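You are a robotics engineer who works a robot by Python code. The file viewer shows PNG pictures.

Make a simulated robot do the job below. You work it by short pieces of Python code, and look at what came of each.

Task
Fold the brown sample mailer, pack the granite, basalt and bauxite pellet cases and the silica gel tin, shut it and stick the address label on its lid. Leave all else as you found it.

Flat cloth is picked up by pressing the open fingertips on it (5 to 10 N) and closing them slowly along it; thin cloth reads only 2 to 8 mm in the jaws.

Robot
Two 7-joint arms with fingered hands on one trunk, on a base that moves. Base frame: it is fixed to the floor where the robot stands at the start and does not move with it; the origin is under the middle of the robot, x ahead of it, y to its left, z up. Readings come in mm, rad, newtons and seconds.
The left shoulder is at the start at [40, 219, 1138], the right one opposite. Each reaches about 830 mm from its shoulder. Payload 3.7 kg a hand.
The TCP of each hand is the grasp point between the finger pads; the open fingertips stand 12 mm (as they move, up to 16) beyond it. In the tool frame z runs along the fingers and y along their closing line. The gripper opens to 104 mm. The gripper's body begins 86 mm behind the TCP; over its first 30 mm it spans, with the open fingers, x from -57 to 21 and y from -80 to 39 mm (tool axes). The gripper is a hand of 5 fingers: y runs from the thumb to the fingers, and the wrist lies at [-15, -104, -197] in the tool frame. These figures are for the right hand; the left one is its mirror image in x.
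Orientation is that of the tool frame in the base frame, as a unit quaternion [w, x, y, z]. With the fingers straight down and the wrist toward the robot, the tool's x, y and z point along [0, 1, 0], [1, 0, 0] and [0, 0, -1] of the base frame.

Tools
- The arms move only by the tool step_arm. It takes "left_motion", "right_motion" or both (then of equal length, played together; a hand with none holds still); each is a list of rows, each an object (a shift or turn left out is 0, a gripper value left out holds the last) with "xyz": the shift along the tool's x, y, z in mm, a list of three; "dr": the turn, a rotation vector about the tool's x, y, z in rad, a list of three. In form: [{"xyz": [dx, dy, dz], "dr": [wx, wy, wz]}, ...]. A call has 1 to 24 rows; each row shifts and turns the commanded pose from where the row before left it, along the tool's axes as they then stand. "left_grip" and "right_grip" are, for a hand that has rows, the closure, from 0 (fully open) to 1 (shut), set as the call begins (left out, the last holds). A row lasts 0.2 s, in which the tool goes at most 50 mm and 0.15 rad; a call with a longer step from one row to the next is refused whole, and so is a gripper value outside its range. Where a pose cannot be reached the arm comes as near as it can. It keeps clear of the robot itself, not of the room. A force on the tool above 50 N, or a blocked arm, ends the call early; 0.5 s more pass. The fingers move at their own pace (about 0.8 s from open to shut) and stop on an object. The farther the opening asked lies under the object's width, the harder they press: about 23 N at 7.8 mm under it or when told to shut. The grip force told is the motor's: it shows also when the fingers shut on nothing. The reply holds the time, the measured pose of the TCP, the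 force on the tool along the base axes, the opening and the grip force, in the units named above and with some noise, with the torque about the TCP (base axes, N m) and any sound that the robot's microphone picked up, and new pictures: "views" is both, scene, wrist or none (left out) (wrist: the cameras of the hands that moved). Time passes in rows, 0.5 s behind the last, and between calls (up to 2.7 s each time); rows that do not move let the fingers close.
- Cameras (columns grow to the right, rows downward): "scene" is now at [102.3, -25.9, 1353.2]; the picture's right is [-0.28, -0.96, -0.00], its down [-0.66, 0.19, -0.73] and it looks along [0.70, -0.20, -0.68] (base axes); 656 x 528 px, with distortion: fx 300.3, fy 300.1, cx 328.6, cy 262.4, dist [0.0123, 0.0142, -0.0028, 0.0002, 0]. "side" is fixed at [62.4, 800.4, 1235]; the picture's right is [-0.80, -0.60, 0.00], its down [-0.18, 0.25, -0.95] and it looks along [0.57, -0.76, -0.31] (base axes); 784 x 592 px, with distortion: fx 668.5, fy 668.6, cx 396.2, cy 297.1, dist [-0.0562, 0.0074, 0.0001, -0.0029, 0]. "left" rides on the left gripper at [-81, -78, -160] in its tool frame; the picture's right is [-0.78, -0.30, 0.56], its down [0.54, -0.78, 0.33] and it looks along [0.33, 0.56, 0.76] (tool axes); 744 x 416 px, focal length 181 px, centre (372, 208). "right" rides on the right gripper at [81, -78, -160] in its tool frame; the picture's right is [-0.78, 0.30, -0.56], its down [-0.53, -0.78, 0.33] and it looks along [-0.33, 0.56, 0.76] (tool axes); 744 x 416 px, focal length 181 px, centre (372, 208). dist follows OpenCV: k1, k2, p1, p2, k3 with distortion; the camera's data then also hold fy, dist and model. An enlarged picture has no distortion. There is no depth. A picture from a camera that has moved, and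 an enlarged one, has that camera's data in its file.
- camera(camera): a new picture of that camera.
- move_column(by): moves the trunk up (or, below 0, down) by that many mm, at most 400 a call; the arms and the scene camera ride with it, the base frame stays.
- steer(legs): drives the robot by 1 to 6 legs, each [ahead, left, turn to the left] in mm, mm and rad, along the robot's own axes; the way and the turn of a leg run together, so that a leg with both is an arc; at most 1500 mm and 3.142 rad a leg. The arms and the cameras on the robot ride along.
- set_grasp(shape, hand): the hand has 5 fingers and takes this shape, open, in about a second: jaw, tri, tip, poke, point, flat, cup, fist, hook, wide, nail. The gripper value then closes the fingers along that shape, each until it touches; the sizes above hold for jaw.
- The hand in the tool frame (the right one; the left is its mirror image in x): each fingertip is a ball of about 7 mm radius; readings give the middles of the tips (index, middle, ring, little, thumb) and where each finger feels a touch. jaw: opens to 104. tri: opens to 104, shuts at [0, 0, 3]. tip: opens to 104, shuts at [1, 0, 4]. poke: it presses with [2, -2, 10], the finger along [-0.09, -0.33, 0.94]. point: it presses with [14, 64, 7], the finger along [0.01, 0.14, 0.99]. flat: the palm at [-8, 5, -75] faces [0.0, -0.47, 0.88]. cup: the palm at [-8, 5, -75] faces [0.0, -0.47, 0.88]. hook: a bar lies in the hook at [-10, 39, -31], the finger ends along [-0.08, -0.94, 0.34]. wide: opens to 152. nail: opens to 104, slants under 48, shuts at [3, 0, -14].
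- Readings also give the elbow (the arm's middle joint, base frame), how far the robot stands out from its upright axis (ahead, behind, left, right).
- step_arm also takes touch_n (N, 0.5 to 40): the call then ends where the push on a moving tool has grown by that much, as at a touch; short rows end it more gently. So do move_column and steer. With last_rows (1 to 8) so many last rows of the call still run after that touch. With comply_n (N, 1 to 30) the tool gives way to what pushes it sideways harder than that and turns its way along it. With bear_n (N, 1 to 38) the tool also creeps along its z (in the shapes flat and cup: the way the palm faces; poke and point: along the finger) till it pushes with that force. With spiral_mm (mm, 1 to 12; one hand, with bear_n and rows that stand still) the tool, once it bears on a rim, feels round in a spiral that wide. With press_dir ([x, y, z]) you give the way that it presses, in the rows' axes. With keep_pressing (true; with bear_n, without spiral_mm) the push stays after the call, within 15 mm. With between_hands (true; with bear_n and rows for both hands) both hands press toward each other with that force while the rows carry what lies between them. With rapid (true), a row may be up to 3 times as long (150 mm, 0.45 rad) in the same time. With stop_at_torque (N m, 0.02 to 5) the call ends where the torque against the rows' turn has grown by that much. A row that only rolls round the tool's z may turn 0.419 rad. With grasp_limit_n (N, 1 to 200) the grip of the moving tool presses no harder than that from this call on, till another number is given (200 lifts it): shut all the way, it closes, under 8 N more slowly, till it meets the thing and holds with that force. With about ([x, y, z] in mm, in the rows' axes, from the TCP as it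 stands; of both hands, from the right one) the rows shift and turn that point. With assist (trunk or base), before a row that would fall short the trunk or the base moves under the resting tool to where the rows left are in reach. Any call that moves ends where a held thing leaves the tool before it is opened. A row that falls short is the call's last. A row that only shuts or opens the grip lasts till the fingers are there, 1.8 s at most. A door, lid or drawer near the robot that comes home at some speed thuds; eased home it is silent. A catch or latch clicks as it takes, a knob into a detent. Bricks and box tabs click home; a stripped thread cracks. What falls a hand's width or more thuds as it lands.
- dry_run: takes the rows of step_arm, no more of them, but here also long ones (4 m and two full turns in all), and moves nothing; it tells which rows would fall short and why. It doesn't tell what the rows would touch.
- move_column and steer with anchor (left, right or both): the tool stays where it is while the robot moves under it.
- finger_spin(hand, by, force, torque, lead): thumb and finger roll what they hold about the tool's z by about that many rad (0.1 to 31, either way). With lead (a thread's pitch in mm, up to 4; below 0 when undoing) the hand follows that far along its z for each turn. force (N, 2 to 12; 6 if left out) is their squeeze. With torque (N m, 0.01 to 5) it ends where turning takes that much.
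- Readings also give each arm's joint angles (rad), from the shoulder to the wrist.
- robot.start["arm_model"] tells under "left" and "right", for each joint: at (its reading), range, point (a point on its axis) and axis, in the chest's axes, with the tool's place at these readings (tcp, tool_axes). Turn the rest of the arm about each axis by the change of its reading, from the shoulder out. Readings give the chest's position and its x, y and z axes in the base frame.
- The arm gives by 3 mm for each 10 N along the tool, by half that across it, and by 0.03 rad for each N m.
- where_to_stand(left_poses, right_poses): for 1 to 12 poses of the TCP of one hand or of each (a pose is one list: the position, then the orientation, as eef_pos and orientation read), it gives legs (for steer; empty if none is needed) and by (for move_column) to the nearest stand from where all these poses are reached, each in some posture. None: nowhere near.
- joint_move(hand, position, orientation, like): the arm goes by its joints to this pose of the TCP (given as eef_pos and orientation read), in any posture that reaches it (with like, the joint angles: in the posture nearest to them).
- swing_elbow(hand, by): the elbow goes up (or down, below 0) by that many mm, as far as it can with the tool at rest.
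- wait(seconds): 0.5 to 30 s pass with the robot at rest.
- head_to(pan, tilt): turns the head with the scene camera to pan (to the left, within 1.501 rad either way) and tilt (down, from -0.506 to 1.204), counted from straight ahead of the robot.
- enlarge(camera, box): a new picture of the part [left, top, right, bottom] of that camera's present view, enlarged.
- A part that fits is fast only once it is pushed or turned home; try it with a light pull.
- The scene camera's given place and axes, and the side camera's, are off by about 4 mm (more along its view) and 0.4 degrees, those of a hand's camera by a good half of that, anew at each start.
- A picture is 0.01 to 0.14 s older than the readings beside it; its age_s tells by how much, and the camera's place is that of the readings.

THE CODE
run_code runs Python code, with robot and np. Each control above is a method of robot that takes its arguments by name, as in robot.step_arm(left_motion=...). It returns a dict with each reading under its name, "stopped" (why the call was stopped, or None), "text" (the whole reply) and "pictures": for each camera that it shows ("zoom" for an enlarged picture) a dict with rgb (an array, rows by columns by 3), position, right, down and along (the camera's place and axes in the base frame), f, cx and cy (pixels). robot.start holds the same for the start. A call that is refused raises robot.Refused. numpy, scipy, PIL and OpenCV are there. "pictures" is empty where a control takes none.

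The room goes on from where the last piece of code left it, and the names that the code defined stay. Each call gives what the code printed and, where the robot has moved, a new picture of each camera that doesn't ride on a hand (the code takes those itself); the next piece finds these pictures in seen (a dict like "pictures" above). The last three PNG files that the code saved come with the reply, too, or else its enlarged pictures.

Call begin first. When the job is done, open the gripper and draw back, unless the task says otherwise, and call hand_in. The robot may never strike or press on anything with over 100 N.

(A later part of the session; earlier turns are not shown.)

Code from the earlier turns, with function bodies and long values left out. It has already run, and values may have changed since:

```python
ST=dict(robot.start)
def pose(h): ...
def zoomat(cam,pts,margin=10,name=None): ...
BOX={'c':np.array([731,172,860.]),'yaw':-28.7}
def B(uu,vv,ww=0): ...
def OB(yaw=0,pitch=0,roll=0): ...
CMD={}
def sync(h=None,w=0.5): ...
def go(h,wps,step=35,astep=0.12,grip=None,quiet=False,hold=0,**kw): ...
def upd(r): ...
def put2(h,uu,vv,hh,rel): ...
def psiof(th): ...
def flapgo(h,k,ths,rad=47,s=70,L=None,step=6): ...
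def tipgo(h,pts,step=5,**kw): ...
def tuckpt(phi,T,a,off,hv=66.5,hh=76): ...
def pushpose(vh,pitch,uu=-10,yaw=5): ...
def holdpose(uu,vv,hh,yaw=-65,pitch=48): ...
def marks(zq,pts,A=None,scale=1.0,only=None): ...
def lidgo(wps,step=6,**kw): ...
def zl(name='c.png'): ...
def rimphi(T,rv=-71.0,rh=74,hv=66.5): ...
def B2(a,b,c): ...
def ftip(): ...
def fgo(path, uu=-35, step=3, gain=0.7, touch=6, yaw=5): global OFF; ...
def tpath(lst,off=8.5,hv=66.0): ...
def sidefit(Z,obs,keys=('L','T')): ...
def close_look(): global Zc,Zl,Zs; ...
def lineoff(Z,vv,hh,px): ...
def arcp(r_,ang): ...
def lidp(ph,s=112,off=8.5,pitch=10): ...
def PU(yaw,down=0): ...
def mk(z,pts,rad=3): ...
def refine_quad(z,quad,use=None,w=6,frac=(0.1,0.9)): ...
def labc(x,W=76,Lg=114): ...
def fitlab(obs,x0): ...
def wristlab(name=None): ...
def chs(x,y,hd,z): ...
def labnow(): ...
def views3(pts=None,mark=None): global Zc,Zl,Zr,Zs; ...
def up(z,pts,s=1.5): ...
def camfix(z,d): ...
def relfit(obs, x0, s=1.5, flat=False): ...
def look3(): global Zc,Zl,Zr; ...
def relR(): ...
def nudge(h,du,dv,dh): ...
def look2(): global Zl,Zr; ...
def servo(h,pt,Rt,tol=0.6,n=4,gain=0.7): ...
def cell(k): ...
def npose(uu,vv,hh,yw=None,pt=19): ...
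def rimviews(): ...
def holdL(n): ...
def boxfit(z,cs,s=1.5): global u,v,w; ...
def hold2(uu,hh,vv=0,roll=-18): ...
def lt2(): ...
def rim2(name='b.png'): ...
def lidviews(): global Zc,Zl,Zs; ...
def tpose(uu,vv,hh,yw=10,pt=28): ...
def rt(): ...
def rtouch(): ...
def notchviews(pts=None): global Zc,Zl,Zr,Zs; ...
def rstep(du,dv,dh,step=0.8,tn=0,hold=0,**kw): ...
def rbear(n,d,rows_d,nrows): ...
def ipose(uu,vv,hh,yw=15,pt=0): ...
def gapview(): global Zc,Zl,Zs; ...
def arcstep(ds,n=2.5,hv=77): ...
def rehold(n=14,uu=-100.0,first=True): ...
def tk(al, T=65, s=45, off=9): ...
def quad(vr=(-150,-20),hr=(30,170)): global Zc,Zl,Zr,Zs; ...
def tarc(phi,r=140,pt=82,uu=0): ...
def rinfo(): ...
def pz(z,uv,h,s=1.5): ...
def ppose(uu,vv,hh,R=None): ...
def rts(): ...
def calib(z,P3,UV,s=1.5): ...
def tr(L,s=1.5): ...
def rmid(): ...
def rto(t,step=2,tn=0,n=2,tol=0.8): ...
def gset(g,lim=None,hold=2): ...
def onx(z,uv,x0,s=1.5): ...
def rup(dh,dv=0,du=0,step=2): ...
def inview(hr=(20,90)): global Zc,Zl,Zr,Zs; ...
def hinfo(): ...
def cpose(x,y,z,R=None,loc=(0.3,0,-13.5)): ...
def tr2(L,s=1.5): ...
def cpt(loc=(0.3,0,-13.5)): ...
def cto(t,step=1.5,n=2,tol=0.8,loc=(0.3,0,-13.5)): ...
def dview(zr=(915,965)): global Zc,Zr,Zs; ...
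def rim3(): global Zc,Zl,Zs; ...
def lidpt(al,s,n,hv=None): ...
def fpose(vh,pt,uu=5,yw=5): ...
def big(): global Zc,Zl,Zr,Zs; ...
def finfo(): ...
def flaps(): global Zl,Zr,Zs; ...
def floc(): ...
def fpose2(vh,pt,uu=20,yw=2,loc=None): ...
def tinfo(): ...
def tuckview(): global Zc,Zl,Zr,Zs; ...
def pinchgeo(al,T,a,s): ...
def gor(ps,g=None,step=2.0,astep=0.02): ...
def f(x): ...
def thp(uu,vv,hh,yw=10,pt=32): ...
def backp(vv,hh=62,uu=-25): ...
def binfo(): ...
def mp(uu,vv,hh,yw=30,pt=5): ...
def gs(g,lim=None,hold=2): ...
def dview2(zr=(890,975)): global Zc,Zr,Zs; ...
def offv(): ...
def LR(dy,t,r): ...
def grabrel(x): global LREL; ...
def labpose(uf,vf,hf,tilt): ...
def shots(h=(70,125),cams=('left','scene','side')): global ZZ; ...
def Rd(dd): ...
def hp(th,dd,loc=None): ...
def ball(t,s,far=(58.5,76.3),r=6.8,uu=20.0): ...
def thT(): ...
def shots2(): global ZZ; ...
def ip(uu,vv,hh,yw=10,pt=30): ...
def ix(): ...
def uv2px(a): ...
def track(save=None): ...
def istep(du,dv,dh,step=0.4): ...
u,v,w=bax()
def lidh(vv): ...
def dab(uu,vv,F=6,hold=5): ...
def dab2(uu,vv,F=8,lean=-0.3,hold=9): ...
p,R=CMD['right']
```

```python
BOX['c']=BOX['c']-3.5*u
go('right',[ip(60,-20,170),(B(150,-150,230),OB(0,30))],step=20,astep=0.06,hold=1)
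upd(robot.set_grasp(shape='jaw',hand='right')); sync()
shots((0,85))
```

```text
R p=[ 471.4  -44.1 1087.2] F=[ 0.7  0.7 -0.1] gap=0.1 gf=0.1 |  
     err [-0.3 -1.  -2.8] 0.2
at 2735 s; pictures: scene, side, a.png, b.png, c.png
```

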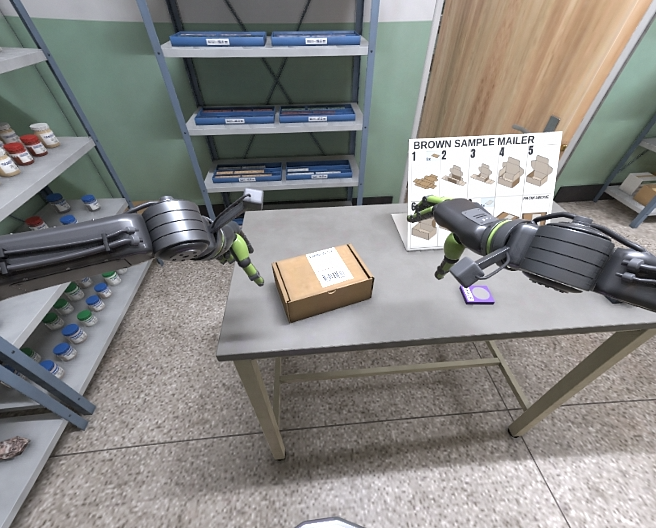

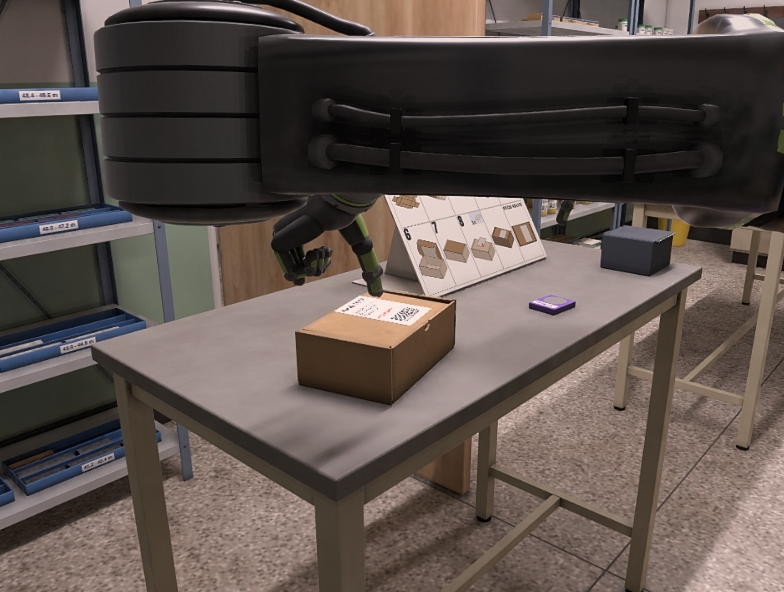

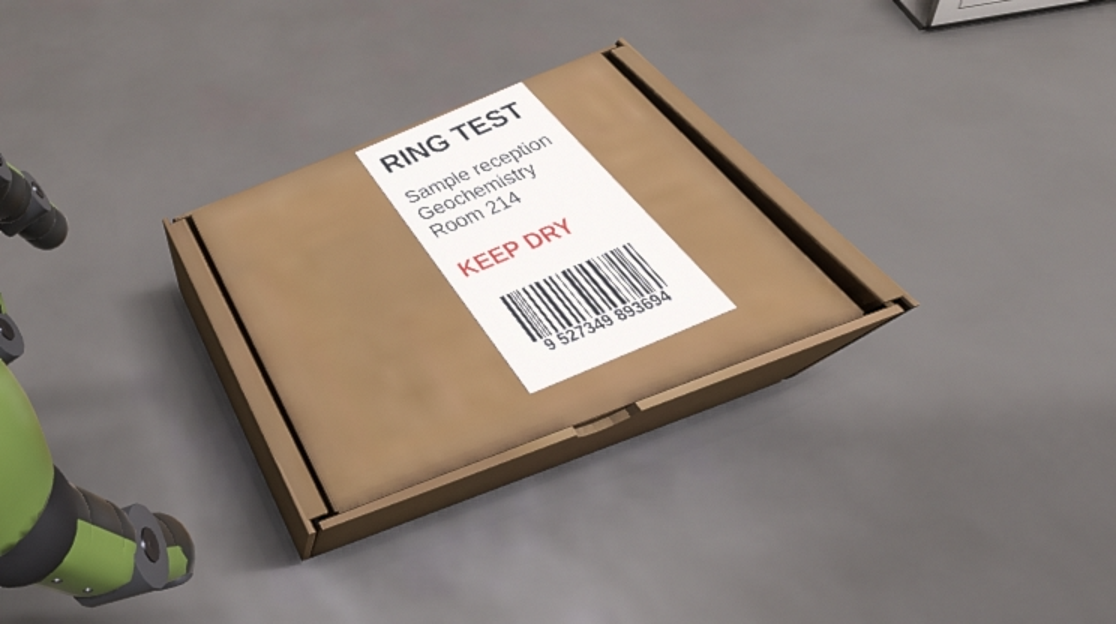

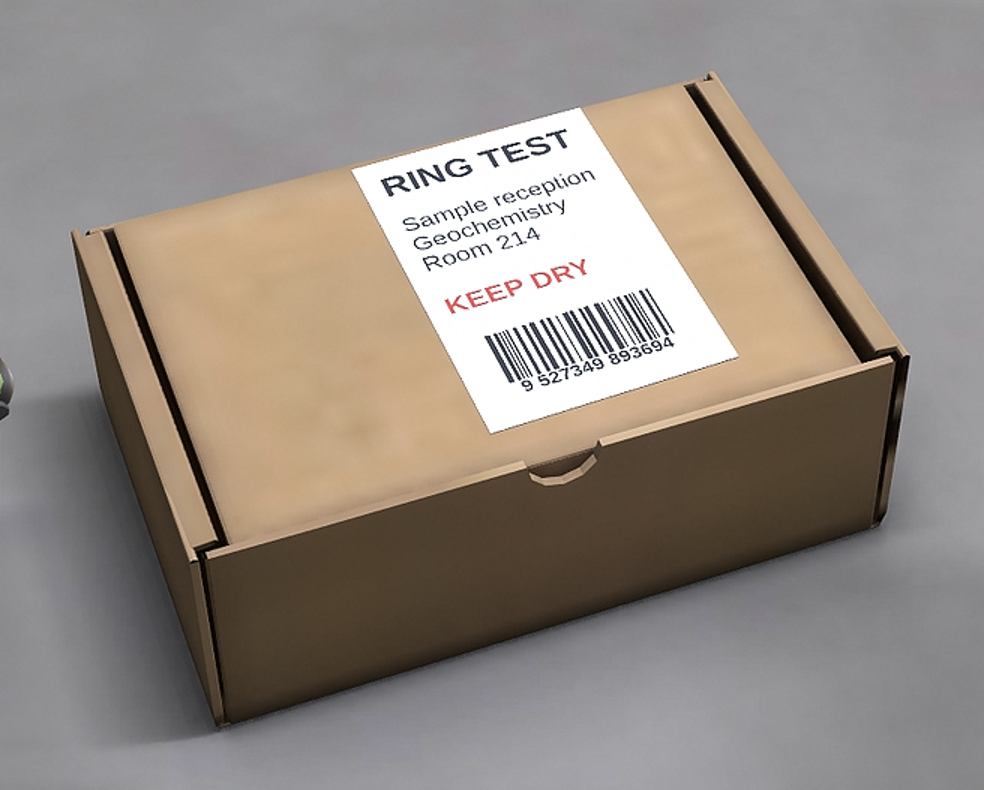

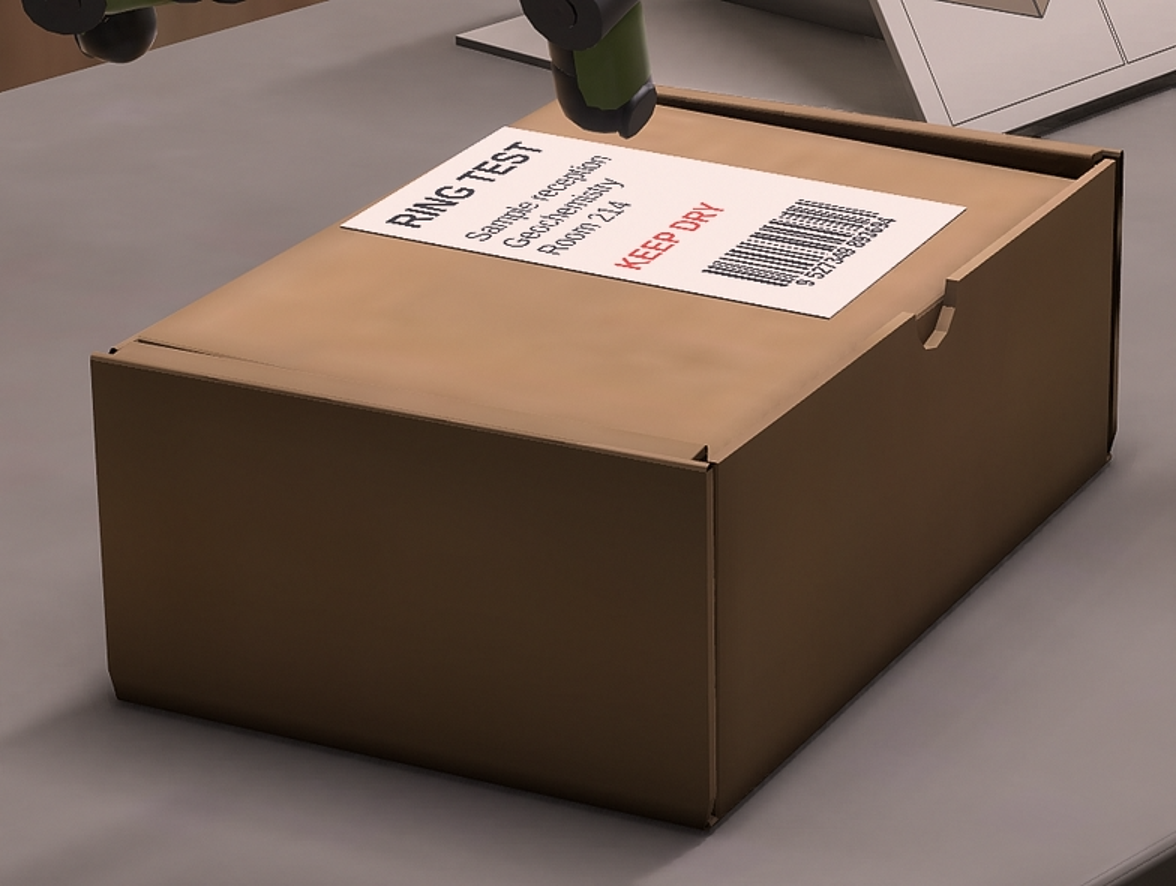

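```python
go('left',[(B(-200,-50,230),OB(0,0,-15)),(np.array([430,320,1115]),OB(0,0,-10))],step=20,astep=0.06,grip=0.0,grasp_limit_n=200,hold=1)
upd(robot.set_grasp(shape='jaw',hand='left'))
p,R=pose('right'); go('right',[(np.array([410,-70,1110]),R)],step=20,grip=0.0,hold=1)
upd(robot.wait(seconds=5))
print(ST['left_finger_gap'],ST['right_finger_gap'],ST['left_mean force'],ST['right_mean force'],pose('left')[0],pose('right')[0])
z=zoomat('side',[np.array([515+a,-240+b,860+c]) for a in(-45,45) for b in(-45,45) for c in(0,20)],2,'a.png')
z=zoomat('side',[np.array([a,b,c]) for a in(400,900) for b in(-650,330) for c in(860,1000)],2,'b.png')
P=robot.camera(camera='right')['pictures']['right']; 
z=zoomat('right',[np.array([515+a,-240+b,860+c]) for a in(-45,45) for b in(-45,45) for c in(0,20)],2,'c.png')
```

```text
L p=[ 430.4  320.3 1117.1] F=[ 0.2  0.2 -0.9] gap=99.3 gf=0.0 |  
     err [0.4 0.3 2.1] 0.3
R p=[ 411.9  -69.1 1111.2] F=[-0.3  0.7  0.5] gap=95.9 gf=0.1 |  
     err [1.9 0.9 1.2] 0.0
100.5 95.9 [0.11, -0.01, -0.13] [0.04, -0.06, 0.08] [ 430.2  320.2 1117.4] [ 411.9  -69.1 1111.1]
at 2750 s; pictures: scene, side, a.png, b.png, c.png
```

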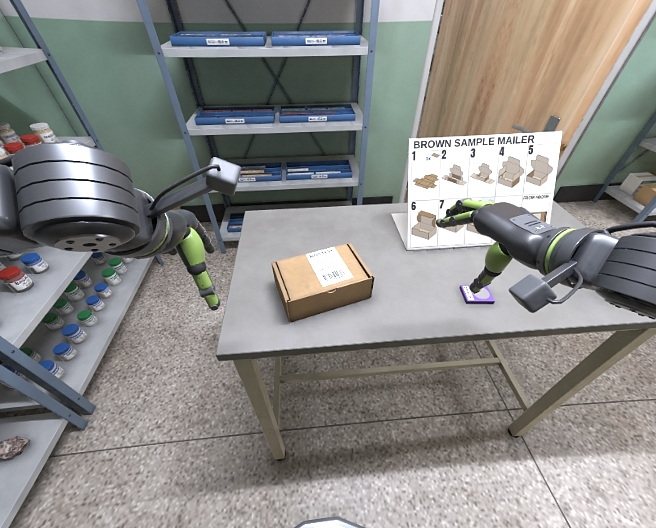

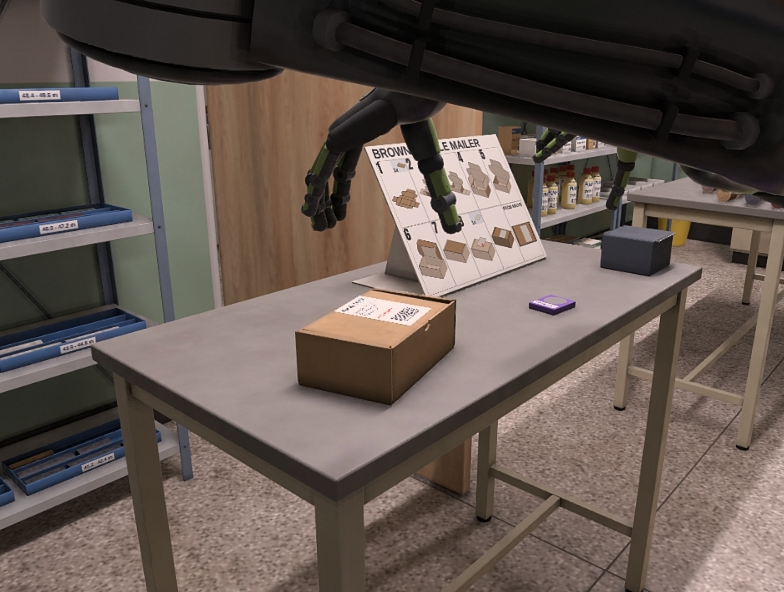

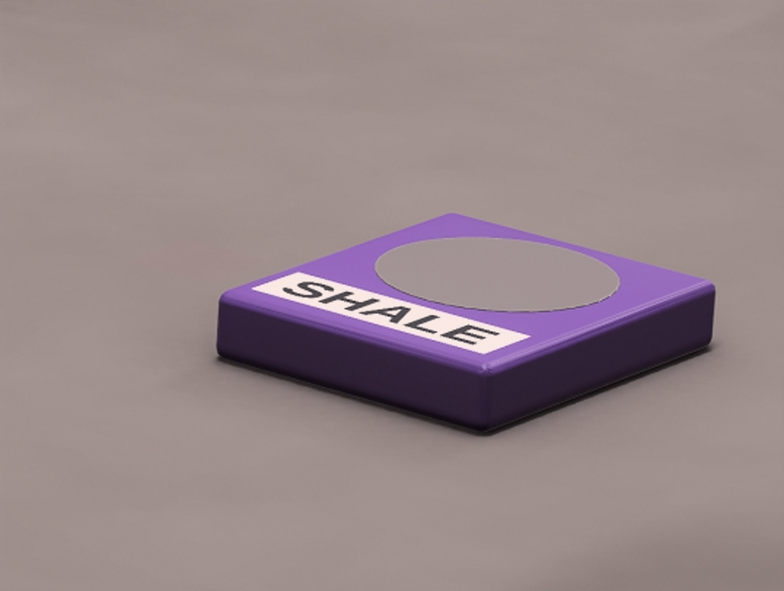

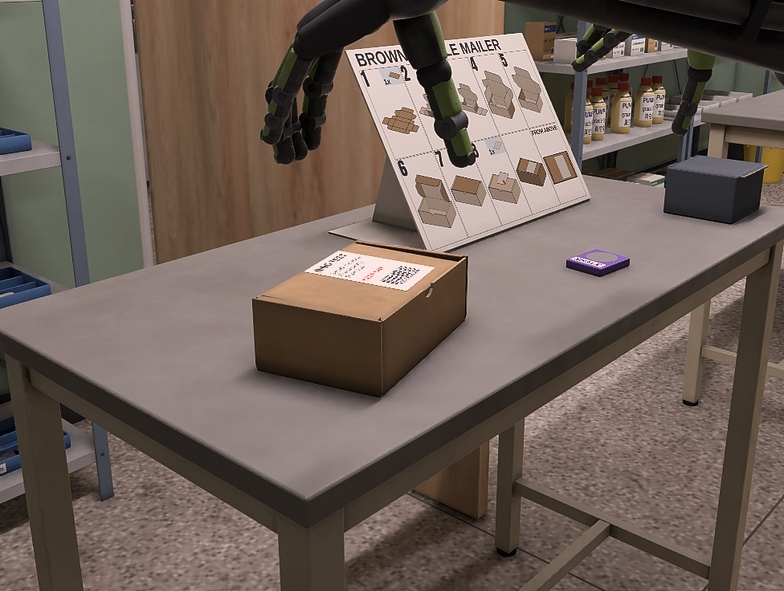

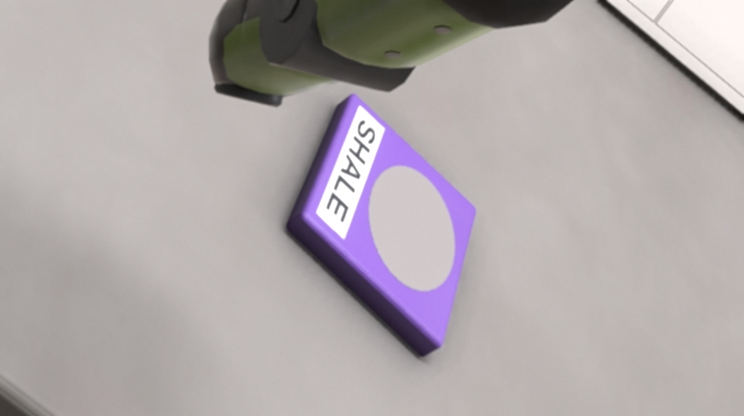

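Request:
hand_in()

```text
Handed in.
```

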